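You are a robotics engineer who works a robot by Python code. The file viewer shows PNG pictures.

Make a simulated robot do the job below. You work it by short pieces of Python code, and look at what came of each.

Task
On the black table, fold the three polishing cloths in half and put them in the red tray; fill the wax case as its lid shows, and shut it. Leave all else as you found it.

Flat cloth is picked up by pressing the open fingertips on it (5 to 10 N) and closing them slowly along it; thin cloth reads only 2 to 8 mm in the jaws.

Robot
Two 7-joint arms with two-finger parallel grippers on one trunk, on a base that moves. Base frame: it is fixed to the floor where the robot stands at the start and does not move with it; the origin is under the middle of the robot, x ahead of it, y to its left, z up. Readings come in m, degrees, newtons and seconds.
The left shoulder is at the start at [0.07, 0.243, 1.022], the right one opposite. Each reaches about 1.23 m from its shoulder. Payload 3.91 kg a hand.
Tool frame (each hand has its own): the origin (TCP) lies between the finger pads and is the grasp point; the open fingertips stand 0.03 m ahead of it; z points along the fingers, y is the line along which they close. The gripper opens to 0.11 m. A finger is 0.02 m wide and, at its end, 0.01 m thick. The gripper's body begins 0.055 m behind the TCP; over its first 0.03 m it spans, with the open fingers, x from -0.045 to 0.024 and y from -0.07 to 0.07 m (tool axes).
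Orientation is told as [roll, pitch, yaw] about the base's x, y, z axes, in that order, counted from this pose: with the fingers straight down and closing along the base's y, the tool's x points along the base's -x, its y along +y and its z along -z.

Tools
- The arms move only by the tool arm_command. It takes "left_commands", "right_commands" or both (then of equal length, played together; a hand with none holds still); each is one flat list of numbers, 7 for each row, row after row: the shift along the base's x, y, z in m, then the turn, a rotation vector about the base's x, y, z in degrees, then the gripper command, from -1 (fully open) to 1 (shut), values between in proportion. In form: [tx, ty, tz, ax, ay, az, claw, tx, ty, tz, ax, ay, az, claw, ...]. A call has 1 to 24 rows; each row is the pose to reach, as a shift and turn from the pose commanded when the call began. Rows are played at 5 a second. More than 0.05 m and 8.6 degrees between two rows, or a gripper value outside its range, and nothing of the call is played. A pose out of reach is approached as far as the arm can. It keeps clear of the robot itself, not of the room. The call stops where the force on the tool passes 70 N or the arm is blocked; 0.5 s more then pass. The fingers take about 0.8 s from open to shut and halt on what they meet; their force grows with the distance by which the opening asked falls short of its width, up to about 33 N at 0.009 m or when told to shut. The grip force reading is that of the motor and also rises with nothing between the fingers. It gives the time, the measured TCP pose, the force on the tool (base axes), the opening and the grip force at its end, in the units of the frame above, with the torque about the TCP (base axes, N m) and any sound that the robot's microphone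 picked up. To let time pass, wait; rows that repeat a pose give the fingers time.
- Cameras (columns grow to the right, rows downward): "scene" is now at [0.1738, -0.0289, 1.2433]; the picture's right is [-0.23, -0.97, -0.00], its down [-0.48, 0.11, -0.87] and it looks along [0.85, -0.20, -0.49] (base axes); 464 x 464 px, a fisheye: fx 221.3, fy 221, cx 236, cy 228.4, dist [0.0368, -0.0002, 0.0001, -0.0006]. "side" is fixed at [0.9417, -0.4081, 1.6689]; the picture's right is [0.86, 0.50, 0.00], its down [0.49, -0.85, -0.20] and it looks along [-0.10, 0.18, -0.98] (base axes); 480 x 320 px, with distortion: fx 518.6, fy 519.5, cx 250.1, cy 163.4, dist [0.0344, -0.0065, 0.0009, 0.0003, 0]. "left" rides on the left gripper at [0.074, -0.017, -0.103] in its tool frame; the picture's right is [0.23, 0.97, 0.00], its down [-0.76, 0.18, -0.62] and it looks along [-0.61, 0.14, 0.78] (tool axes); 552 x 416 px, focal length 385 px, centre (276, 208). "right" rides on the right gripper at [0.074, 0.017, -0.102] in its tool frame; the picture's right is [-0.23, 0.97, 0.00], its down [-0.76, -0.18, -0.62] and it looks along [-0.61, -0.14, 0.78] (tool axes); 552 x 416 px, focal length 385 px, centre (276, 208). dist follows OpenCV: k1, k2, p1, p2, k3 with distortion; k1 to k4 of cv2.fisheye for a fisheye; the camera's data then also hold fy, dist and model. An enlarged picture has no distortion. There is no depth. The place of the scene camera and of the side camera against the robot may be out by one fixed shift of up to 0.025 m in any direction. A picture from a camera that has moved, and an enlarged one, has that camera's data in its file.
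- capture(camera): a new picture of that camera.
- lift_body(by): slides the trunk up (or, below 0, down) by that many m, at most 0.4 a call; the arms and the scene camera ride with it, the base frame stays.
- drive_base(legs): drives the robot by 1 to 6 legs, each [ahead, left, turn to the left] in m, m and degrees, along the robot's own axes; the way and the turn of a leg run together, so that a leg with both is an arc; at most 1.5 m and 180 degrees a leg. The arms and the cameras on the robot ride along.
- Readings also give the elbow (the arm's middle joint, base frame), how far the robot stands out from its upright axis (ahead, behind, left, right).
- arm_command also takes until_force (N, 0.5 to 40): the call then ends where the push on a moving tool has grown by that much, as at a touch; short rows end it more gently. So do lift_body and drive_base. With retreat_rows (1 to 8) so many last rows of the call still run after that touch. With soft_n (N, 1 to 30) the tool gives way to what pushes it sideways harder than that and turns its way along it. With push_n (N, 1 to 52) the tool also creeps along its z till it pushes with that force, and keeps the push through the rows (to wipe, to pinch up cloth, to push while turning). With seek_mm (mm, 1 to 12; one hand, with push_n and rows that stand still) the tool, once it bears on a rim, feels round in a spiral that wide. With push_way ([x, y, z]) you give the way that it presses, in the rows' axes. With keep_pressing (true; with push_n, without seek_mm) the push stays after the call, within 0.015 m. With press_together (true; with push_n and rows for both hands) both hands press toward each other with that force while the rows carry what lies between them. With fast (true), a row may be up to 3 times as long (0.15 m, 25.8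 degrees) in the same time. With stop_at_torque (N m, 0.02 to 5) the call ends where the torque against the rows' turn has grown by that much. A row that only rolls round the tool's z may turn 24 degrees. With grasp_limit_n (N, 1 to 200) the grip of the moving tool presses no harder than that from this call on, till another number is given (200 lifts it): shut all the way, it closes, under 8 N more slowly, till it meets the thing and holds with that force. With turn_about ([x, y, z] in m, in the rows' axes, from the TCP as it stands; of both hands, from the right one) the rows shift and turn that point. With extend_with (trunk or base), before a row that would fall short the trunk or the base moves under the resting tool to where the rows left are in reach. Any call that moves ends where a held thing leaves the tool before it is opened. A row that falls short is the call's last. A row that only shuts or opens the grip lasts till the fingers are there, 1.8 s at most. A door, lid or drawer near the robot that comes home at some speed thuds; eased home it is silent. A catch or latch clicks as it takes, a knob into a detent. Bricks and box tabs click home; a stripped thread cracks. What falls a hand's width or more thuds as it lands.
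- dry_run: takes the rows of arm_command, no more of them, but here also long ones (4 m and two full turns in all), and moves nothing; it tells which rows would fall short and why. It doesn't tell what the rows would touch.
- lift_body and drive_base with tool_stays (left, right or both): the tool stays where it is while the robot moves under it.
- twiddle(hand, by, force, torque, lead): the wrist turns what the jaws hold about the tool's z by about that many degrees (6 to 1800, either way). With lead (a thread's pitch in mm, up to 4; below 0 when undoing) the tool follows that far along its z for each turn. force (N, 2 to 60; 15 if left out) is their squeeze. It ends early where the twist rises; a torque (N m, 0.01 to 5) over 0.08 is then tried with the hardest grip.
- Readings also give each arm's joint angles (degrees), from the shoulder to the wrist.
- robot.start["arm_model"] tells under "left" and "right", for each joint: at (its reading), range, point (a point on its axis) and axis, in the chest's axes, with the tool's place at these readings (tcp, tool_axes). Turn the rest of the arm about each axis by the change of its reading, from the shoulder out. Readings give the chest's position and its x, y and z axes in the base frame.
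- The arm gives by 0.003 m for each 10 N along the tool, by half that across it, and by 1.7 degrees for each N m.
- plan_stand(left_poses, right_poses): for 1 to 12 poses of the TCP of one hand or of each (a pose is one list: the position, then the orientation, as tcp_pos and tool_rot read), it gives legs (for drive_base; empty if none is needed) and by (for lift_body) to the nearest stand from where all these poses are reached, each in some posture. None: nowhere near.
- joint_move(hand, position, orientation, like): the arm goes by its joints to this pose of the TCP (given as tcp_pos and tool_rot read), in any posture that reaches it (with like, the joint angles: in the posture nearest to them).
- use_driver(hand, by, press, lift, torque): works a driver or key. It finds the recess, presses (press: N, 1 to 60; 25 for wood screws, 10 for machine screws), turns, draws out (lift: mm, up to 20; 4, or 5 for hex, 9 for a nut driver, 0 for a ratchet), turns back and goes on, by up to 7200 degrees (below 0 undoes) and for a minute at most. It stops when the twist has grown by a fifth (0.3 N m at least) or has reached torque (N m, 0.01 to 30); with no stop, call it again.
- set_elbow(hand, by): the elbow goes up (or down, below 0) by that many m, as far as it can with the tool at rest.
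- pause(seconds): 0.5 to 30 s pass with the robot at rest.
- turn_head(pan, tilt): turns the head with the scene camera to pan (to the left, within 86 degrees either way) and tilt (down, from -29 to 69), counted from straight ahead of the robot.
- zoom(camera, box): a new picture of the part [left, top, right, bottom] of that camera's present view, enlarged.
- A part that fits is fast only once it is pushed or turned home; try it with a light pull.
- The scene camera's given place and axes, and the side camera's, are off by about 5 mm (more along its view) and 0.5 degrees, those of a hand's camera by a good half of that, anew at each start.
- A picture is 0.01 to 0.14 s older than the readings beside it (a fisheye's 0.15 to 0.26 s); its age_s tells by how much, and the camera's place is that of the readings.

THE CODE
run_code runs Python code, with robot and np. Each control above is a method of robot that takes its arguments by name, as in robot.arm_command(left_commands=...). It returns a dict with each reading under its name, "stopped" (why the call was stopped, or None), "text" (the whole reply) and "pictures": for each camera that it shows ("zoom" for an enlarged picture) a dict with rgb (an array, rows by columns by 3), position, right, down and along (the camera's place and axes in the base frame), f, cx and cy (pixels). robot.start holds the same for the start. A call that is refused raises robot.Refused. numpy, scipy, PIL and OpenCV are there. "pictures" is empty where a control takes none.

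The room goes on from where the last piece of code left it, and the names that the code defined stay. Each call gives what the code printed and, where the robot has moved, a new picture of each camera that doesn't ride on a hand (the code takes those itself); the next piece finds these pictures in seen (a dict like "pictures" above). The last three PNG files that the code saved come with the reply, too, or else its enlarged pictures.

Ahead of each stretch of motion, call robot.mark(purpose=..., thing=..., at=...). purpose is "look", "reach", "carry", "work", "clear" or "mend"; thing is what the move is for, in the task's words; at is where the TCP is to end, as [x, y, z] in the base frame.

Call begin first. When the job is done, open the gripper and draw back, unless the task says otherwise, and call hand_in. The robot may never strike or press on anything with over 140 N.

Request:
begin()

```text
The code runs in /workdir/runs/start0.
time: 0.0
left_tcp_pos: [0.7963, 0.0986, 0.9968]
left_tool_rot: [0.1, -0.1, 0.0]
left_ft_force: [0.0, 0.0, 0.0]
left_wrist_torque: [0.0, 0.0, 0.0]
left_finger_gap: 0.11
left_grasp_force: 0.1
left_joint angles: [100.9, 34.8, -86.4, 96.3, -80.4, 98.4, -117.6]
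left_elbow: [0.526, 0.521, 1.112]
right_tcp_pos: [0.6491, -0.4814, 0.9422]
right_tool_rot: [0.1, 0.1, 0.0]
right_ft_force: [0.0, 0.0, 0.0]
right_wrist_torque: [0.0, 0.0, 0.0]
right_finger_gap: 0.11
right_grasp_force: 0.1
right_joint angles: [-22.9, 119.9, 19.3, 114.3, 112.8, -73.3, 32.0]
right_elbow: [0.211, -0.705, 1.267]
trunk travel left (down, up): [-0.467, 0.473]
robot x, y, heading: [0.0002, 0.0025, 0.2]
stands out: [0.86, 0.27, 0.6, 0.81]
chest position: [0.0091, -0.0022, 1.0216]
chest axes: [[1.0, 0.0002, -0.0089], [-0.0002, 1.0, 0.0022], [0.0089, -0.0022, 1.0]]
head pan, tilt: [-13.1, 29.0]
at 0 s; pictures: scene, side
```

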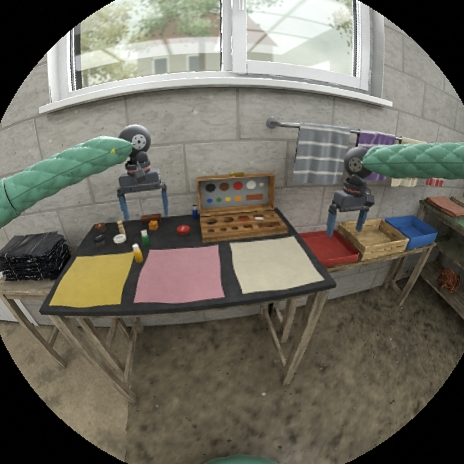

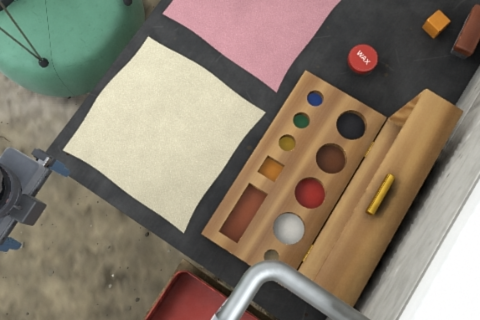

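```python
from PIL import Image
import cv2
print(robot.start.keys())
for k,v in robot.start['pictures'].items():
    print(k,{a:b for a,b in v.items() if a!='rgb'})
print(robot.start['arm_model'])
def save(p,name,scale=1):
    im=Image.fromarray(np.asarray(p['rgb']).astype(np.uint8))
    if scale!=1: im=im.resize((int(im.width*scale),int(im.height*scale)),Image.LANCZOS)
    im.save(name)
z1=robot.zoom(camera='scene',box=[190,160,300,270])['pictures']['zoom']
z2=robot.zoom(camera='scene',box=[80,180,200,300])['pictures']['zoom']
z3=robot.zoom(camera='scene',box=[30,150,350,340])['pictures']['zoom']
print({a:b for a,b in z1.items() if a!='rgb'}, z1['rgb'].shape)
```

```text
dict_keys(['stopped', 'text', 'time', 'left_tcp_pos', 'left_tool_rot', 'left_ft_force', 'left_wrist_torque', 'left_finger_gap', 'left_grasp_force', 'left_joint angles', 'left_elbow', 'right_tcp_pos', 'right_tool_rot', 'right_ft_force', 'right_wrist_torque', 'right_finger_gap', 'right_grasp_force', 'right_joint angles', 'right_elbow', 'trunk travel left (down, up)', 'robot x, y, heading', 'stands out', 'chest position', 'chest axes', 'head pan, tilt', 'pictures', 'arm_model'])
scene {'position': array([ 0.1738, -0.0289,  1.2433]), 'right': array([-2.265e-01, -9.740e-01, -1.000e-04]), 'down': array([-0.4797,  0.1117, -0.8703]), 'along': array([ 0.8477, -0.1971, -0.4925]), 'f': 221.3, 'cx': 236.0, 'cy': 228.4, 'fy': 221.0, 'dist': array([ 0.0368, -0.0002,  0.0001, -0.0006]), 'model': 'fisheye', 'age_s': 0.158}
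right {'position': array([ 0.5754, -0.4653,  1.0448]), 'right': array([2.282e-01, 9.736e-01, 9.000e-04]), 'down': array([ 0.7632, -0.1795,  0.6207]), 'along': array([ 0.6045, -0.141 , -0.784 ]), 'f': 384.9, 'cx': 276.0, 'cy': 208.0, 'age_s': 0.035}
left {'position': array([0.722 , 0.0814, 1.1002]), 'right': array([-0.2259,  0.9741,  0.0017]), 'down': array([0.762 , 0.1757, 0.6233]), 'along': array([ 0.607,  0.142, -0.782]), 'f': 384.9, 'cx': 276.0, 'cy': 208.0, 'age_s': 0.026}
side {'position': array([ 0.9417, -0.4081,  1.6689]), 'right': array([0.8644, 0.5028, 0.    ]), 'down': array([ 0.4922, -0.8461, -0.2044]), 'along': array([-0.1028,  0.1767, -0.9789]), 'f': 518.6, 'cx': 250.1, 'cy': 163.4, 'fy': 519.5, 'dist': array([ 0.0344, -0.0065,  0.0009,  0.0003,  0.    ]), 'model': 'radial', 'age_s': 0.045}
{'left': {'at': [100.88, 34.84, -86.4, 96.35, -80.43, 98.38, -117.55], 'range': [[-66.0, 170.0], [-23.0, 147.0], [-147.0, 147.0], [2.0, 144.0], [-164.0, 164.0], [-115.0, 115.0], [-172.0, 172.0]], 'point': [[0.0609, 0.1581, 0.0009], [0.0609, 0.2447, 0.0008], [0.1915, 0.3375, 0.0268], [0.5164, 0.5235, 0.0943], [0.6208, 0.4011, 0.126], [0.775, 0.1034, 0.1793], [0.776, 0.1033, 0.1244]], 'axis': [[0.0, -1.0, 0.0022], [-0.1975, 0.0021, 0.9803], [-0.8046, -0.5716, -0.1608], [0.2323, -0.0537, -0.9712], [-0.4542, 0.8769, -0.1571], [0.8867, 0.462, 0.0153], [-0.0189, 0.0031, 0.9998]], 'slides': [False, False, False, False, False, False, False], 'tcp': [0.7786, 0.1028, -0.0106], 'tool_axes': [[-0.9998, 0.0006, -0.0189], [0.0007, 1.0, -0.0031], [0.0189, -0.0031, -0.9998]]}, 'right': {'at': [-22.88, 119.86, 19.31, 114.3, 112.77, -73.27, 32.0], 'range': [[-66.0, 170.0], [-23.0, 147.0], [-147.0, 147.0], [2.0, 144.0], [-164.0, 164.0], [-115.0, 115.0], [-172.0, 172.0]], 'point': [[0.0609,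 -0.1536, 0.0016], [0.0609, -0.2403, 0.0018], [0.0917, -0.3808, 0.0768], [0.1999, -0.7027, 0.2483], [0.3518, -0.6486, 0.2183], [0.6291, -0.4767, 0.1246], [0.63, -0.4769, 0.0696]], 'axis': [[0.0, -1.0, 0.0022], [-0.9247, 0.0008, 0.3806], [0.1895, -0.8663, 0.4622], [0.0058, 0.4717, 0.8817], [0.817, 0.5062, -0.2762], [0.5295, -0.8482, 0.0114], [0.0162, -0.0033, -0.9999]], 'slides': [False, False, False, False, False, False, False], 'tcp': [0.6322, -0.4774, -0.0654], 'tool_axes': [[-0.9999, 0.0004, -0.0162], [0.0005, 1.0, -0.0032], [0.0162, -0.0033, -0.9999]]}}
{'position': array([ 0.1738, -0.0289,  1.2433]), 'right': array([-2.265e-01, -9.740e-01, -1.000e-04]), 'down': array([-0.4797,  0.1117, -0.8703]), 'along': array([ 0.8477, -0.1971, -0.4925]), 'f': 887.9, 'cx': 192.2, 'cy': 290.4, 'age_s': 0.158} (464, 464, 3)
at 0 s; pictures: 002_zoom.png, 003_zoom.png, 004_zoom.png
```

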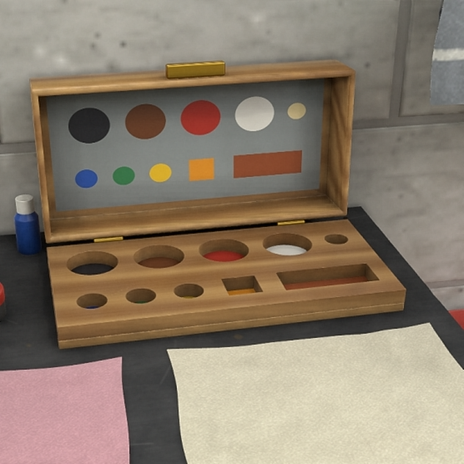

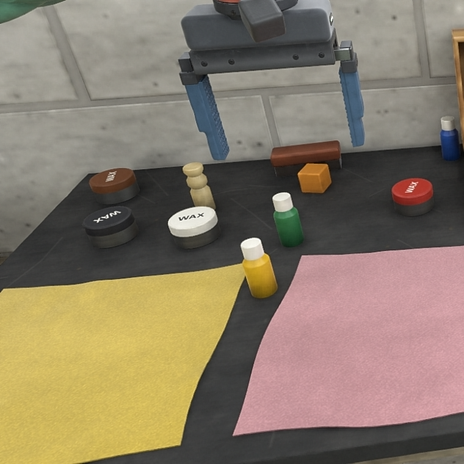

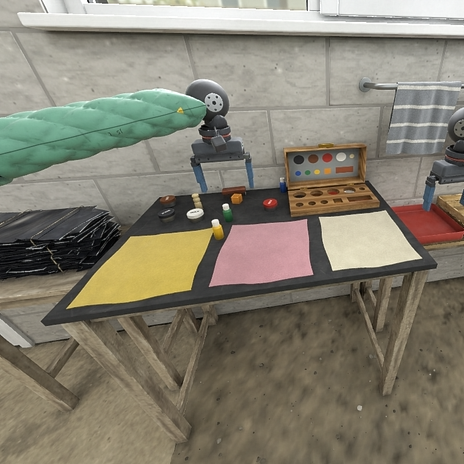

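```python
L0=robot.capture(camera='left')['pictures']['left']
R0=robot.capture(camera='right')['pictures']['right']
S0=robot.capture(camera='scene')['pictures']['scene']
D0=robot.capture(camera='side')['pictures']['side']
save(L0,'L0.png',2); save(R0,'R0.png',2); save(D0,'D0.png',2.5)
```

```text
at 0 s; pictures: L0.png, R0.png, D0.png
```

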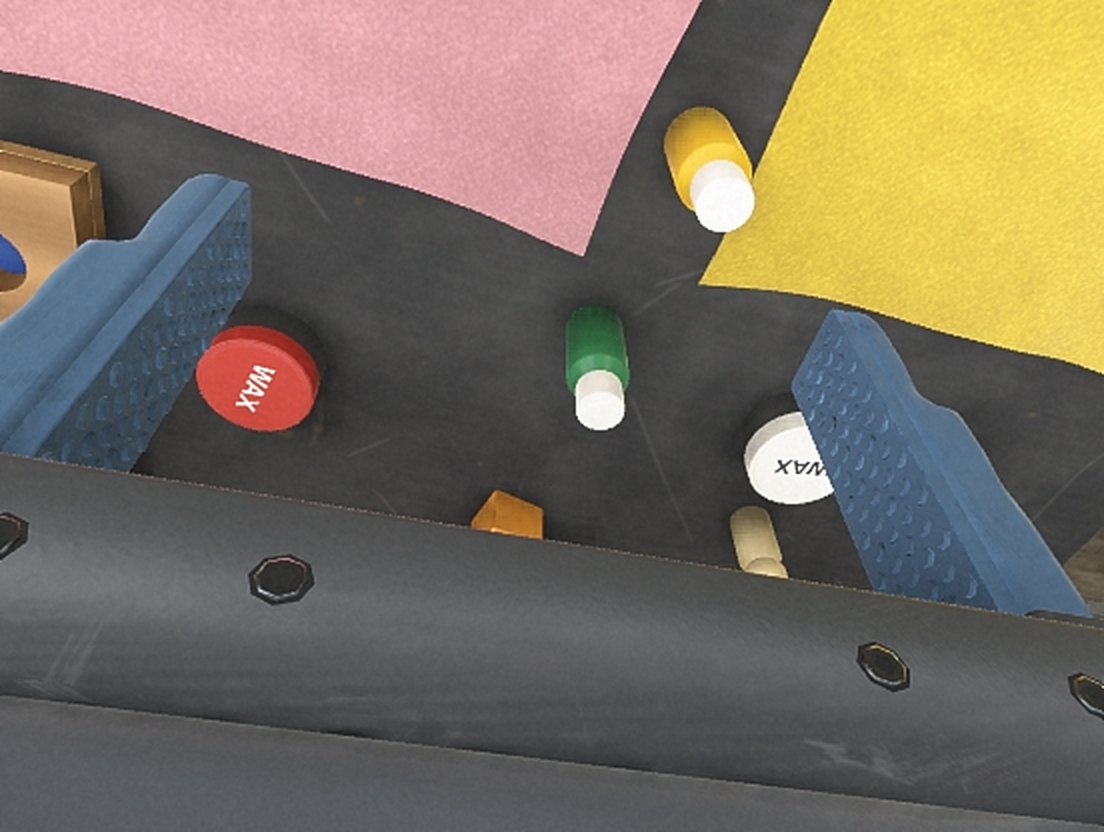

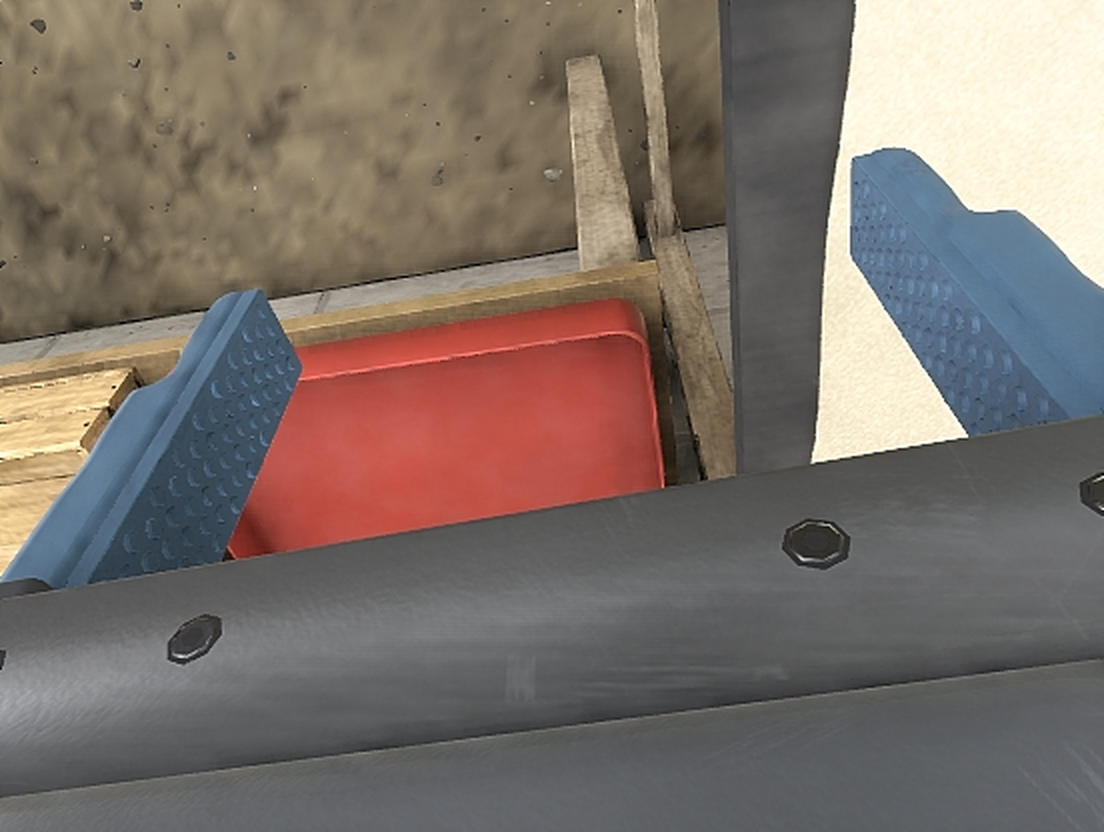

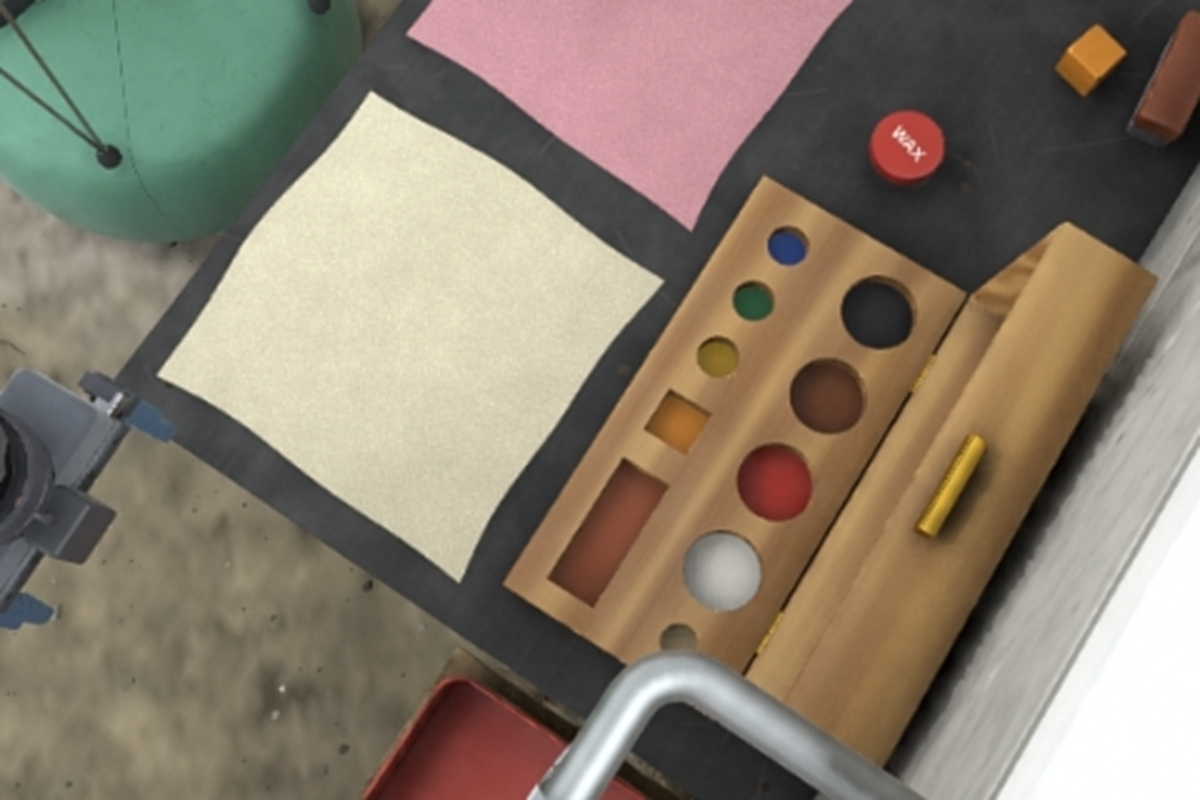

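```python
def ray(p,u,v):
    f=p['f']; fy=p.get('fy',f)
    K=np.array([[f,0,p['cx']],[0,fy,p['cy']],[0,0,1.]])
    pt=np.array([[[u,v]]],float)
    m=p.get('model')
    if m=='fisheye':
        x,y=cv2.fisheye.undistortPoints(pt,K,np.array(p['dist'],float))[0,0]
    elif m=='radial':
        x,y=cv2.undistortPoints(pt,K,np.array(p['dist'],float))[0,0]
    else:
        x,y=(u-p['cx'])/f,(v-p['cy'])/fy
    d=np.array(p['along'])+x*np.array(p['right'])+y*np.array(p['down'])
    return np.array(p['position'],float),d/np.linalg.norm(d)
def onz(p,u,v,z):
    o,d=ray(p,u,v); return o+d*(z-o[2])/d[2]
def proj(p,X):
    X=np.atleast_2d(np.array(X,float))-np.array(p['position'])
    c=np.stack([X@np.array(p['right']),X@np.array(p['down']),X@np.array(p['along'])],1)
    f=p['f']; fy=p.get('fy',f)
    K=np.array([[f,0,p['cx']],[0,fy,p['cy']],[0,0,1.]])
    m=p.get('model')
    if m=='fisheye':
        r=cv2.fisheye.projectPoints(c.reshape(-1,1,3),np.zeros(3),np.zeros(3),K,np.array(p['dist'],float))[0].reshape(-1,2)
    elif m=='radial':
        r=cv2.projectPoints(c.reshape(-1,1,3),np.zeros(3),np.zeros(3),K,np.array(p['dist'],float))[0].reshape(-1,2)
    else:
        r=np.stack([f*c[:,0]/c[:,2]+p['cx'],fy*c[:,1]/c[:,2]+p['cy']],1)
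    return r
def tri(*obs):
    A=np.zeros((3,3)); b=np.zeros(3); rs=[]
    for p,u,v in obs:
        o,d=ray(p,u,v); M=np.eye(3)-np.outer(d,d); A+=M; b+=M@o; rs.append((o,M))
    X=np.linalg.solve(A,b)
    return X.round(4),[round(float(np.linalg.norm(M@(X-o))),4) for o,M in rs]
np.set_printoptions(precision=4,suppress=True,linewidth=160)
# pixel coords from upscaled images -> original: (u+0.5)/s-0.5
def us(u,v,s): return ((u+.5)/s-.5,(v+.5)/s-.5)
print('pink far-left corner',tri((L0,*us(584,256,2)),(z2,301,255)))
print('yellow far-right corner',tri((L0,*us(699,285,2)),(z2,247,263)))
print('red tin top',tri((L0,*us(258,384,2)),(z2,412,188),(D0,*us(908,146,2.5))))
print('red tin top L,scene',tri((L0,*us(258,384,2)),(z2,412,188)))
print('red tin top L,side',tri((L0,*us(258,384,2)),(D0,*us(908,146,2.5))))
print('green cap',tri((L0,*us(600,409,2)),(z2,282,197)))
print('yellow cap',tri((L0,*us(724,203,2)),(z2,251,243)))
print('cream far-left',tri((z1,167,349),(D0,*us(664,281,2.5))))
print('cream far-right',tri((z1,430,323),(D0,*us(460,582,2.5))))
print('pink far-right',tri((z1,122,357),(D0,*us(693,231,2.5))))
print('case front left top',tri((z1,57,323),(D0,*us(765,176,2.5)),(L0,*us(97,163,2))))
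```

```text
pink far-left corner (array([0.8714, 0.1344, 0.7885]), [0.0034, 0.0034])
yellow far-right corner (array([0.8773, 0.194 , 0.7819]), [0.0058, 0.0058])
red tin top (array([0.9322, 0.0026, 0.8323]), [0.0069, 0.0037, 0.0046])
red tin top L,scene (array([0.9475, 0.0022, 0.8218]), [0.0029, 0.0029])
red tin top L,side (array([0.9318, 0.0012, 0.8378]), [0.0051, 0.0051])
green cap (array([0.9093, 0.1488, 0.8478]), [0.0032, 0.0032])
yellow cap (array([0.8129, 0.1664, 0.8486]), [0.0031, 0.0031])
cream far-left (array([ 0.8285, -0.1591,  0.805 ]), [0.0012, 0.0012])
cream far-right (array([ 0.815 , -0.4077,  0.8061]), [0.0005, 0.0005])
pink far-right (array([ 0.8275, -0.1175,  0.8036]), [0.0006, 0.0006])
case front left top (array([ 0.857 , -0.062 ,  0.8252]), [0.0039, 0.005, 0.0062])
at 0 s; pictures: none, as the robot has not moved
```

```python
def Z(cam,box,name=None,scale=2):
    p=robot.zoom(camera=cam,box=box)['pictures']['zoom']
    if name: save(p,name,scale)
    return p
za=Z('scene',[85,180,175,270],'za.png')
zb=Z('scene',[165,160,285,280],'zb.png')
zc=Z('scene',[280,170,400,290],'zc.png')
print(za['rgb'].shape)
```

```text
(464, 464, 3)
at 0 s; pictures: za.png, zb.png, zc.png
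```

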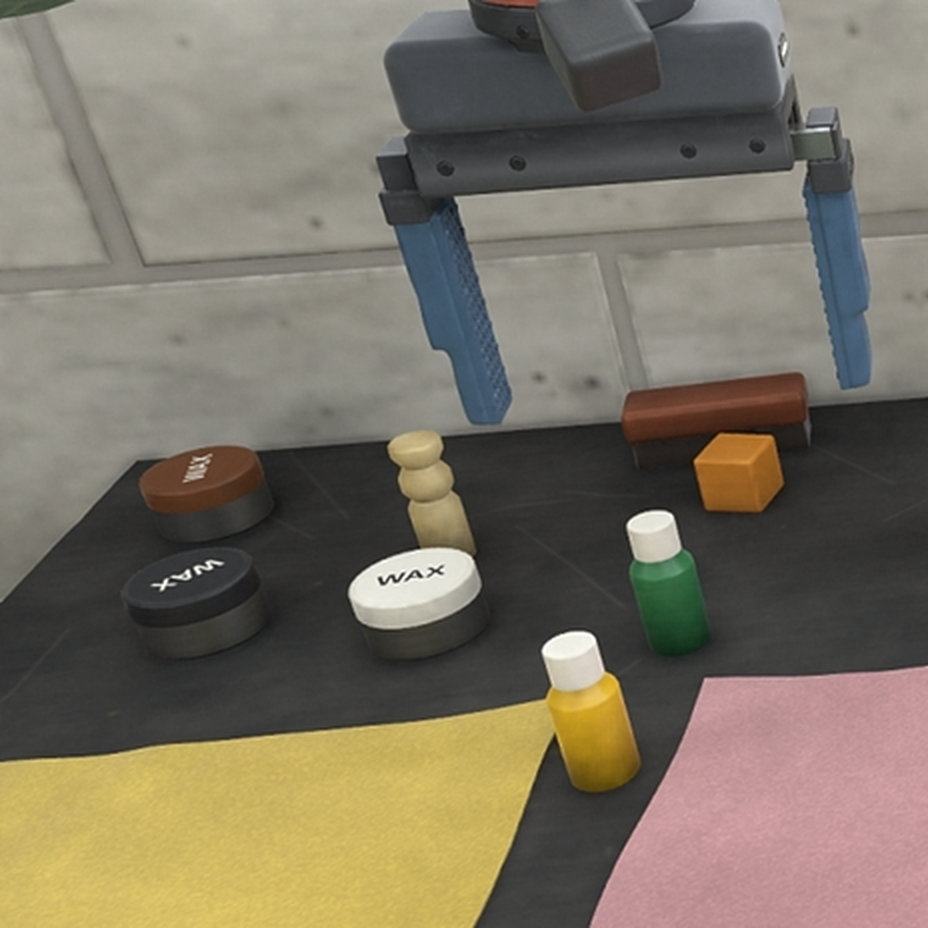

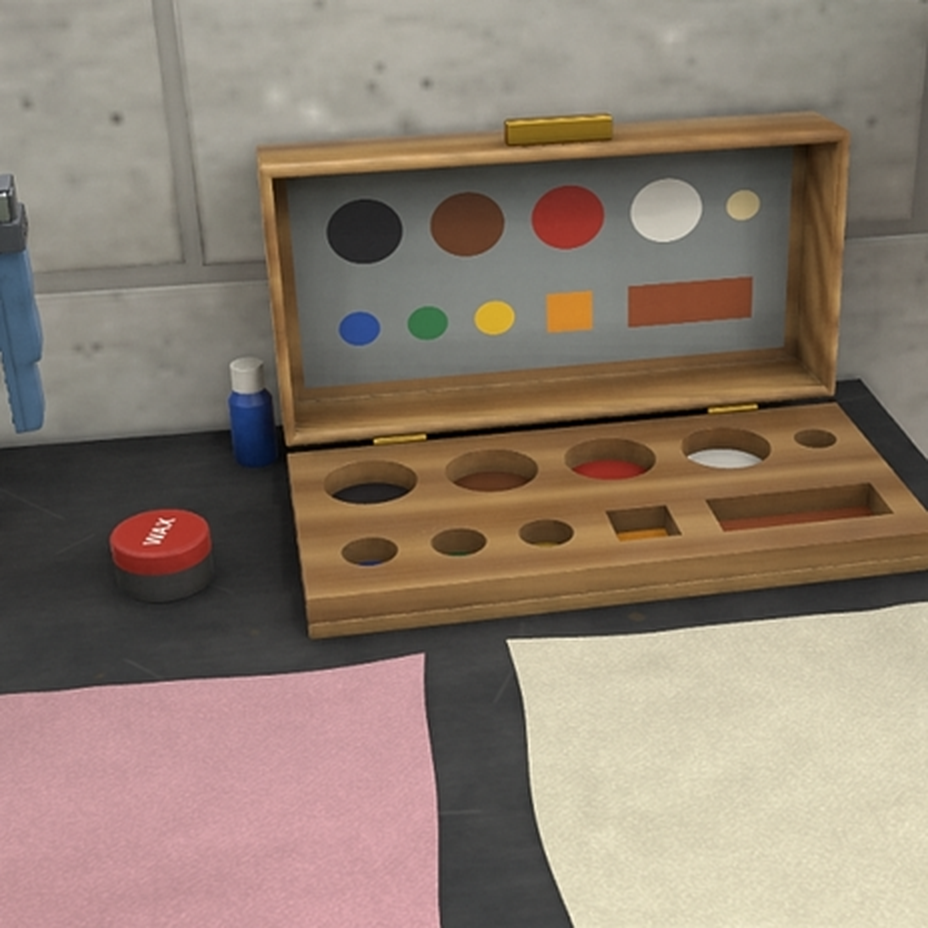

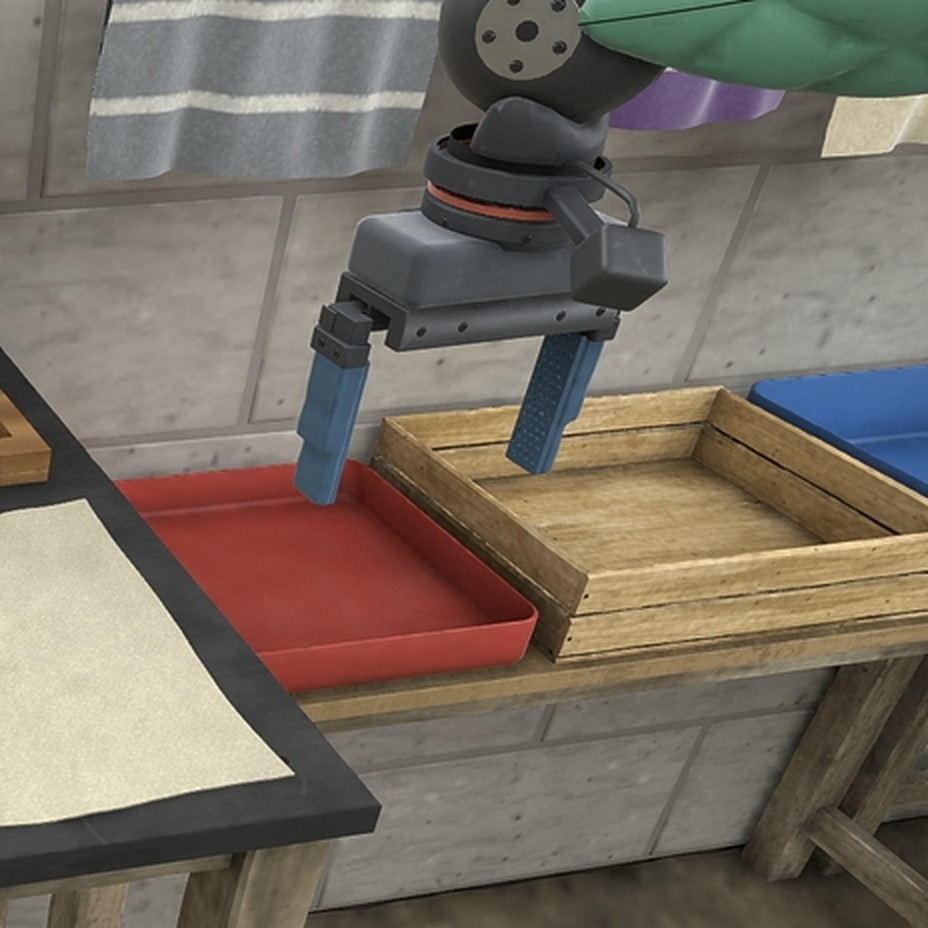

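```python
zd=Z('side',[0,120,110,270],'zd.png',2)
ze=Z('side',[190,50,400,290],'ze.png',2)
zf=Z('side',[330,0,480,110],'zf.png',2)
print(zd['rgb'].shape,ze['rgb'].shape,zf['rgb'].shape)
st=robot.start
for h,zz in (('left',za),('right',zc),('right',zd)):
    t=np.array(st[h+'_tcp_pos'])
    for s in (1,-1):
        print(h,s,(proj(zz,t+[0,s*0.06,-0.03])+.5)*2-.5)
```

```text
(320, 480, 3) (320, 480, 3) (320, 480, 3)
left 1 [[515.1702 393.2775]]
left -1 [[865.2714 360.7136]]
right 1 [[292.7927 484.6073]]
right -1 [[500.5634 457.3595]]
right 1 [[321.6311 249.289 ]]
right -1 [[120.7567 553.2412]]
at 0 s; pictures: zd.png, ze.png, zf.png
```

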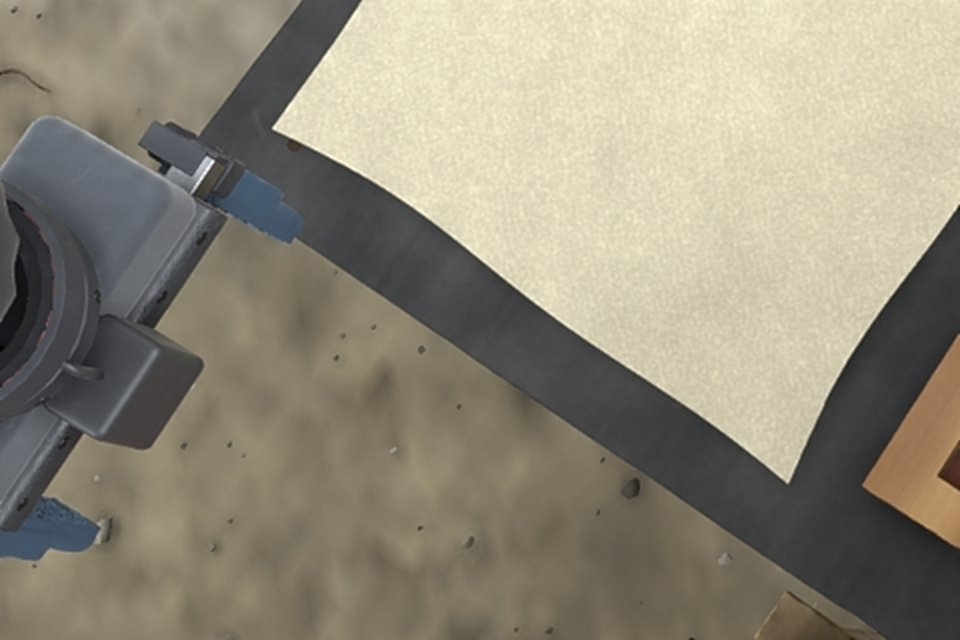

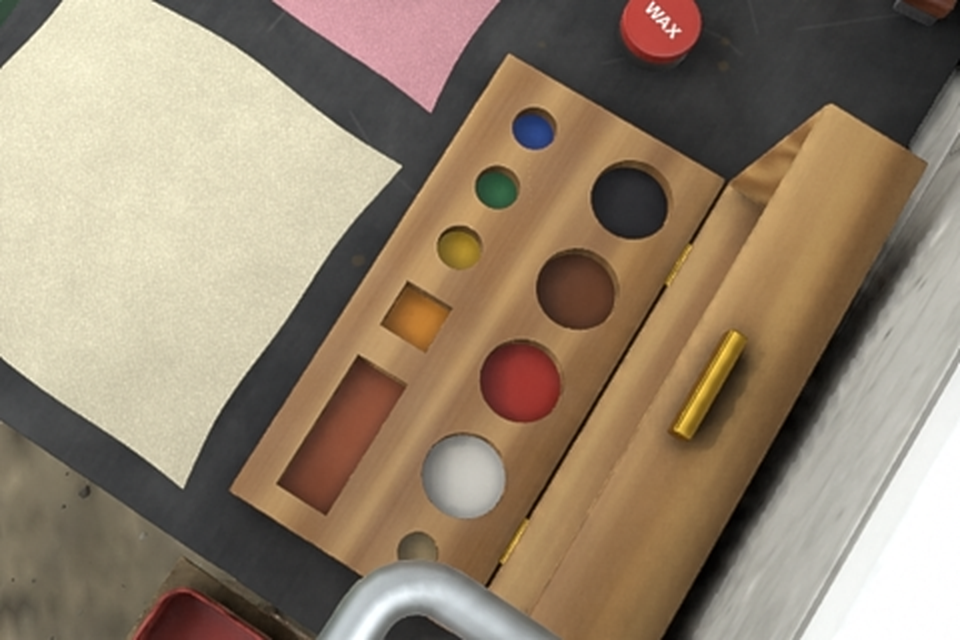

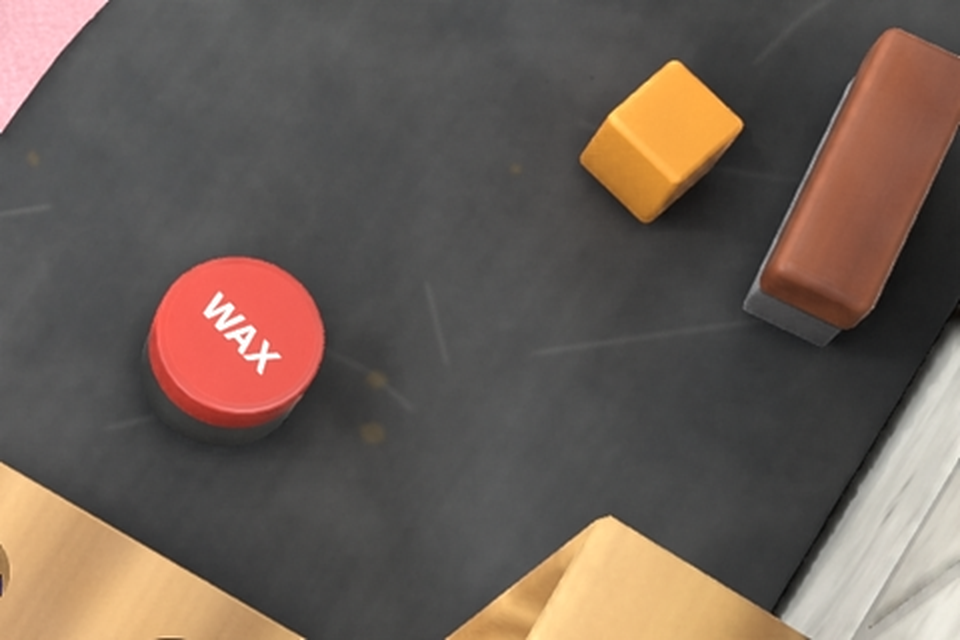

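```python
from scipy.optimize import least_squares
from scipy.spatial.transform import Rotation as Rot
print((proj(zd,[[0.5754,-0.4653,1.0448],[0.723,-0.4974,1.0448],[0.649,-0.4814,1.0448],[0.649,-0.4814,0.997]])+.5)*2-.5)
print((proj(zc,[[0.5754,-0.4653,1.0448],[0.723,-0.4974,1.0448],[0.649,-0.4814,1.0448],[0.649,-0.4814,0.997]])+.5)*2-.5)
zg=Z('side',[0,130,90,270],'zg.png',2)
zh=Z('left',[0,0,280,230],'zh.png',2)
zi=Z('left',[260,20,480,300],'zi.png',2)
```

```text
[[-130.0792  170.8191]
 [ 230.5809  529.6719]
 [  46.5763  347.0661]
 [ 117.7364  368.0868]]
[[565.864  281.7697]
 [395.7458 168.5928]
 [471.7338 219.0126]
 [443.6073 315.9717]]
at 0 s; pictures: zg.png, zh.png, zi.png
```

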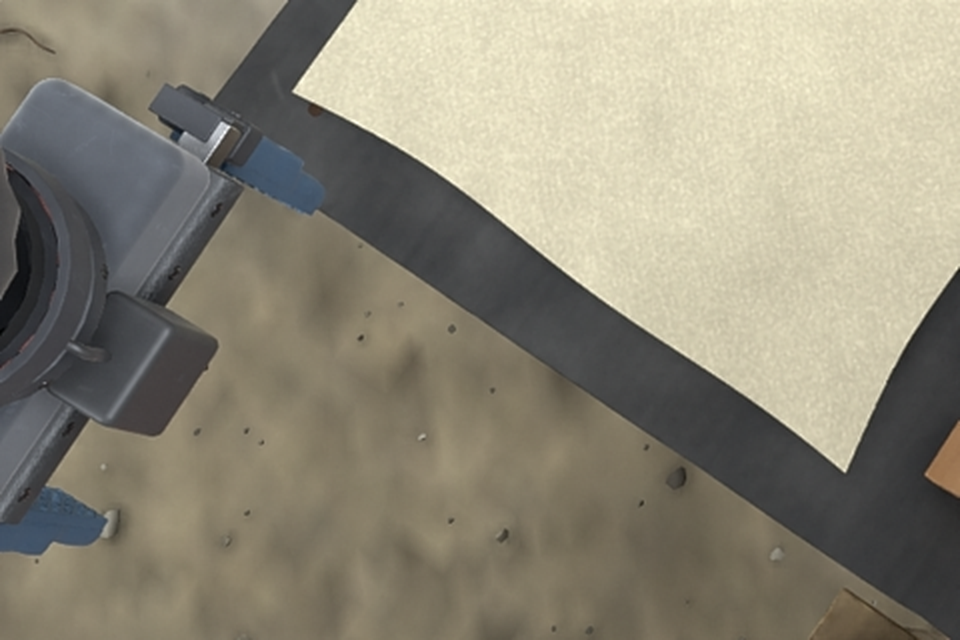

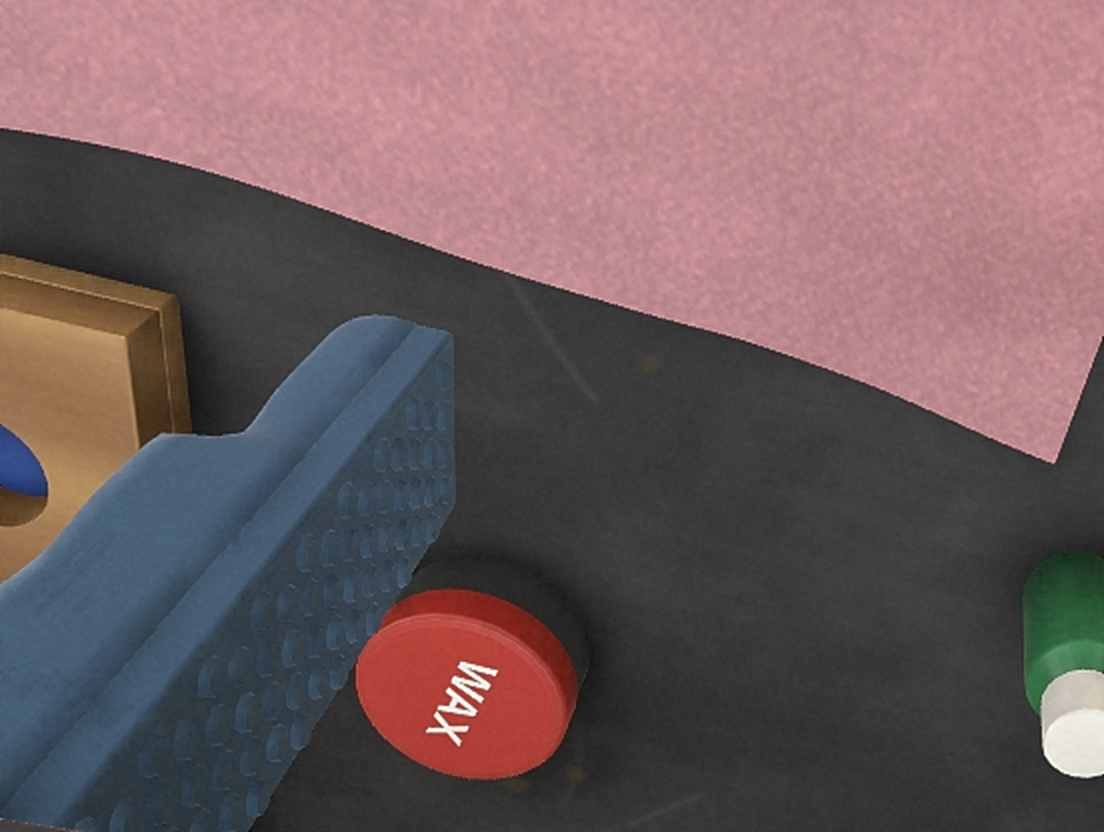

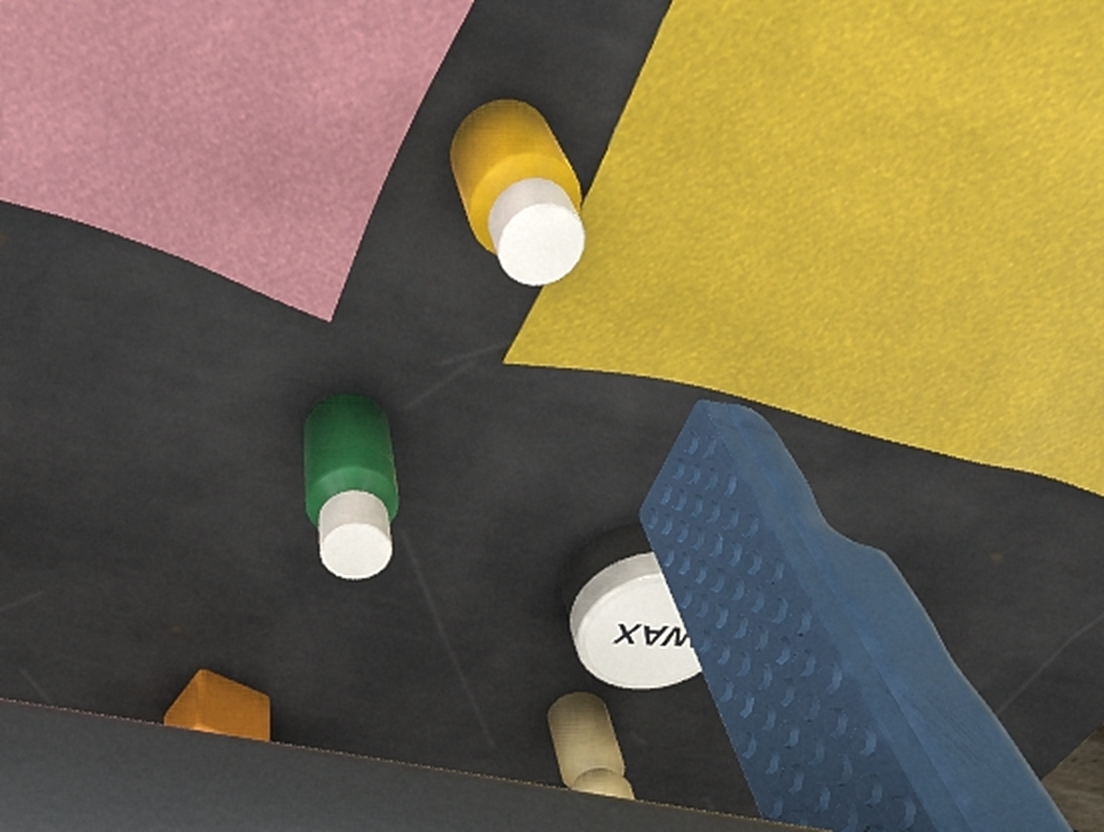

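```python
def U(u,v): return us(u,v,2)
OBS={}
def add(name,cam,p,u,v,w=1.0): OBS.setdefault(name,[]).append((cam,p,*U(u,v),w))
for n,u,v in [('pinkFL',1055,463),('caseFLt',125,335),('caseFLb',178,295),('redA',462,703),('spot1',651,362),('spot2',576,774),('spot3',518,786)]: add(n,'left',zh,u,v)
for n,u,v in [('yelFR',503,363),('greencap',356,550),('yelcap',541,244),('whiteA',654,636)]: add(n,'left',zi,u,v)
for n,u,v in [('pinkFL',704,678),('greencap',652,521),('yelcap',570,645),('whiteA',412,574),('Ltip+',489,418),('Ltip-',853,383)]: add(n,'scene',za,u,v)
for n,u,v in [('pinkFR',424,654),('creamFL',507,640),('caseFLt',307,600),('caseFLb',310,638),('caseBLt',288,453),('redA',160,528),('hblack',371,482),('hbrown',491,470),('hred',610,459),('hwhite',726,448),('hdaub',815,438),('hblue',370,551),('hgreen',459,542),('hyel',546,533),('sqBL',607,510),('sqBR',669,505),('sqFR',681,535),('sqFL',618,541),('rcBL',706,499),('rcBR',871,484),('rcFR',893,513),('rcFL',722,530),('lidTL',258,150)]: add(n,'scene',zb,u,v)
for n,u,v in [('pinkFR',431,112),('creamFL',402,166),('creamFR',185,488),('caseFLt',509,54),('caseBLt',725,180),('hblue',534,128),('hgreen',497,187),('hyel',460,247),('hblack',631,199),('hbrown',577,289),('hred',522,380),('hwhite',464,475),('hdaub',418,551),('sqFL',409,281),('sqBL',452,309),('sqBR',427,353),('sqFR',381,323),('rcFL',358,354),('rcBL',407,384),('rcBR',327,515),('rcFR',277,483),('caseFRt',230,490)]: add(n,'side',ze,u,v)
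for n,u,v in [('redA',241,334),('spot1',33,159),('spot2',377,380),('spot3',373,433)]: add(n,'side',zf,u,v)
for n,u,v in [('creamNR',272,128),('Rtip+',295,229),('Rtip-',95,535)]: add(n,'side',zd,u,v)
for n,u,v in [('creamNR',294,773),('creamFR',86,499),('Rtip+',316,498),('Rtip-',530,467),('caseFRt',50,451)]: add(n,'scene',zc,u,v)
del OBS['lidTL']
KN={'Ltip+':np.array(st['left_tcp_pos'])+[0,.06,-.03],'Ltip-':np.array(st['left_tcp_pos'])+[0,-.06,-.03],'Rtip+':np.array(st['right_tcp_pos'])+[0,.06,-.03],'Rtip-':np.array(st['right_tcp_pos'])+[0,-.06,-.03]}
def corr(p,dp,dr):
    q=dict(p); R=Rot.from_rotvec(dr).as_matrix()
    q['position']=np.array(p['position'])+dp
    for k in('right','down','along'): q[k]=R@np.array(p[k])
    return q
names=[n for n in OBS]
X0=np.array([KN[n] if n in KN else tri(*[(o[1],o[2],o[3]) for o in OBS[n]])[0] for n in names])
tablepts=['spot1','spot2','spot3','caseFLb']; clothpts=['pinkFL','yelFR','pinkFR','creamFL','creamFR','creamNR']
toppts=[n for n in names if n[0]=='h' or n[:2] in('sq','rc') or (n.startswith('case') and n.endswith('t'))]
cams=['scene','side','left']
def unpack(x):
    c=x[:3]; D={}
    for i,k in enumerate(cams):
        D[k]=(x[3+6*i:6+6*i]+(c if k!='left' else 0),x[6+6*i:9+6*i])
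    return c,D,x[21],x[22],x[23:].reshape(-1,3)
def res(x):
    c,D,zt,zc_,X=unpack(x); r=list(c/0.015)
    for i,k in enumerate(cams):
        s=0.6 if k=='left' else 1
        r+=list(x[3+6*i:6+6*i]/(0.004*s))+list(x[6+6*i:9+6*i]/(np.radians(0.4)*s))
    for n,P in zip(names,X):
        for cam,p,u,v,w in OBS[n]:
            q=corr(p,*D[cam]); r+=list((proj(q,P)[0]-[u,v])/1.0*w)
        if n in KN: r+=list((P-KN[n])/0.0015)
        if n in tablepts: r.append((P[2]-zt)/0.0005)
        if n in clothpts: r.append((P[2]-zt-0.002)/0.001)
        if n in toppts: r.append((P[2]-zc_)/0.0003)
    return np.array(r)
X0[names.index('yelFR')]=[0.87,0.19,0.79]
x0=np.r_[np.zeros(21),0.79,0.82,X0.ravel()]
sol=least_squares(res,x0,x_scale=0.01)
c,D,zt,zc_,X=unpack(sol.x)
print('cost',sol.cost,len(sol.fun)-len(x0),'common',c,'table',zt,'casetop',zc_)
for k in D: print(k,D[k][0],np.degrees(D[k][1]))
for n,P in zip(names,X): print(n,P,[np.round(proj(corr(p,*D[cam]),P)[0]-[u,v],1).tolist() for cam,p,u,v,w in OBS[n]])
```

```text
Traceback (most recent call last):
  File "code7", line 21, in <module>
    X0=np.array([KN[n] if n in KN else tri(*[(o[1],o[2],o[3]) for o in OBS[n]])[0] for n in names])
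                                       ~~~^^^^^^^^^^^^^^^^^^^^^^^^^^^^^^^^^^^^^
  File "code3", line 34, in tri
    X=np.linalg.solve(A,b)
numpy.linalg.LinAlgError: Singular matrix
at 0 s; pictures: none, as the robot has not moved
```

```python
X0=np.array([KN[n] if n in KN else (tri(*[(o[1],o[2],o[3]) for o in OBS[n]])[0] if len(OBS[n])>1 else onz(*OBS[n][0][1:4],0.79)) for n in names])
tablepts=['spot1','spot2','spot3','caseFLb']; clothpts=['pinkFL','yelFR','pinkFR','creamFL','creamFR','creamNR']
toppts=[n for n in names if n[0]=='h' or n[:2] in('sq','rc') or (n.startswith('case') and n.endswith('t'))]
cams=['scene','side','left']
def unpack(x):
    c=x[:3]; D={}
    for i,k in enumerate(cams):
        D[k]=(x[3+6*i:6+6*i]+(c if k!='left' else 0),x[6+6*i:9+6*i])
    return c,D,x[21],x[22],x[23:].reshape(-1,3)
def res(x):
    c,D,zt,zc_,X=unpack(x); r=list(c/0.015)
    for i,k in enumerate(cams):
        s=0.6 if k=='left' else 1
        r+=list(x[3+6*i:6+6*i]/(0.004*s))+list(x[6+6*i:9+6*i]/(np.radians(0.4)*s))
    for n,P in zip(names,X):
        for cam,p,u,v,w in OBS[n]:
            q=corr(p,*D[cam]); r+=list((proj(q,P)[0]-[u,v])/1.0*w)
        if n in KN: r+=list((P-KN[n])/0.0015)
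        if n in tablepts: r.append((P[2]-zt)/0.0005)
        if n in clothpts: r.append((P[2]-zt-0.002)/0.001)
        if n in toppts: r.append((P[2]-zc_)/0.0003)
    return np.array(r)
x0=np.r_[np.zeros(21),0.79,0.82,X0.ravel()]
sol=least_squares(res,x0,x_scale=0.01)
c,D,zt,zc_,X=unpack(sol.x)
print('cost',sol.cost,len(sol.fun)-len(x0),'common',c,'table',zt,'casetop',zc_)
for k in D: print(k,D[k][0],np.degrees(D[k][1]))
for n,P in zip(names,X): print(n,P,[np.round(proj(corr(p,*D[cam]),P)[0]-[u,v],1).tolist() for cam,p,u,v,w in OBS[n]])
```

```text
cost 25.810886861059107 74 common [ 0.0168 -0.0007  0.0015] table 0.8043127803862696 casetop 0.8275701397959638
scene [ 0.0207 -0.0019 -0.0008] [ 0.2529  0.11   -0.2501]
side [0.014  0.0004 0.0039] [-0.0755 -0.0111 -0.1286]
left [-0.0005 -0.0005  0.0011] [ 0.0162 -0.0217 -0.0078]
pinkFL [0.8639 0.1279 0.8058] [[0.1, -0.2], [0.0, -0.7]]
caseFLt [ 0.8683 -0.0663  0.8276] [[0.0, -0.2], [-0.3, -0.5], [-0.1, 0.3]]
caseFLb [ 0.8688 -0.0664  0.8043] [[-0.0, 0.1], [-0.0, 0.3]]
redA [0.9436 0.0011 0.8337] [[-0.2, 0.5], [-0.7, 0.8], [-0.4, 0.1]]
spot1 [0.861  0.0344 0.8044] [[0.2, -0.0], [-0.1, 0.3]]
spot2 [0.986  0.023  0.8043] [[0.2, 0.4], [-0.4, 0.1]]
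spot3 [0.9932 0.0073 0.8044] [[-0.1, -0.6], [0.5, 0.0]]
yelFR [0.8655 0.18   0.8063] [[-0.0, 0.0]]
greencap [0.8979 0.1414 0.865 ] [[-0.3, -0.0], [-0.5, 0.1]]
yelcap [0.8076 0.1585 0.8645] [[-0.1, -0.0], [-0.1, -0.0]]
whiteA [0.9344 0.2515 0.8326] [[0.2, 0.1], [0.2, 0.1]]
Ltip+ [0.7961 0.1592 0.9668] [[0.2, -0.0]]
Ltip- [0.7961 0.0386 0.9663] [[-0.0, -0.2]]
pinkFR [ 0.8406 -0.1183  0.8059] [[-0.1, -0.4], [-0.3, -0.1]]
creamFL [ 0.8426 -0.1597  0.806 ] [[0.0, -0.3], [-0.1, -0.2]]
caseBLt [ 1.0274 -0.0719  0.8276] [[-0.2, 0.1], [-0.1, 0.2]]
hblack [ 0.9815 -0.1129  0.8276] [[-0.3, -0.1], [-0.2, 0.3]]
hbrown [ 0.9797 -0.1804  0.8276] [[0.3, -0.1], [0.2, -0.3]]
hred [ 0.9774 -0.248   0.8275] [[0.1, -0.3], [-0.0, -0.2]]
hwhite [ 0.975  -0.3162  0.8275] [[0.4, -0.3], [0.2, -0.4]]
hdaub [ 0.9736 -0.3697  0.8276] [[0.5, 0.2], [0.5, -0.2]]
hblue [ 0.9062 -0.1022  0.8276] [[-0.2, 0.2], [-0.0, 0.3]]
hgreen [ 0.9047 -0.148   0.8276] [[-0.0, 0.1], [0.0, 0.1]]
hyel [ 0.9034 -0.1937  0.8276] [[0.1, -0.0], [0.1, -0.1]]
sqBL [ 0.9188 -0.2307  0.8276] [[0.2, 0.4], [0.3, -0.0]]
sqBR [ 0.9182 -0.2637  0.8276] [[-0.7, -0.3], [-0.7, 0.4]]
sqFR [ 0.8847 -0.2608  0.8276] [[-0.1, 0.1], [-0.0, 0.1]]
sqFL [ 0.8866 -0.2281  0.8276] [[0.4, -0.1], [0.3, -0.4]]
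rcBL [ 0.9179 -0.2855  0.8276] [[0.3, 0.4], [0.4, -0.0]]
rcBR [ 0.915  -0.3789  0.8275] [[0.1, -0.5], [-0.1, -0.3]]
rcFR [ 0.8799 -0.377   0.8276] [[0.6, 0.3], [0.7, -0.3]]
rcFL [ 0.8831 -0.2835  0.8276] [[0.9, 0.7], [1.1, -0.4]]
creamFR [ 0.8295 -0.4078  0.806 ] [[0.1, -0.3], [0.4, -0.5]]
caseFRt [ 0.8573 -0.3944  0.8275] [[0.8, -0.7], [1.1, -0.4]]
creamNR [ 0.5776 -0.391   0.807 ] [[2.3, -0.6], [2.5, 0.5]]
Rtip+ [ 0.6491 -0.421   0.9123] [[-1.5, 0.8], [-2.2, 0.1]]
Rtip- [ 0.6495 -0.5421  0.9122] [[-1.6, 0.3], [-2.4, 0.4]]
at 0 s; pictures: none, as the robot has not moved
```

```python
def C(p,cam): return corr(p,*D[cam])
ZT=0.8043
zj=Z('scene',[40,235,150,320],'zj.png',2)
zk=Z('scene',[125,230,240,320],'zk.png',2)
zl=Z('scene',[130,195,210,245],'zl.png',2)
```

```text
at 0 s; pictures: zj.png, zk.png, zl.png
```

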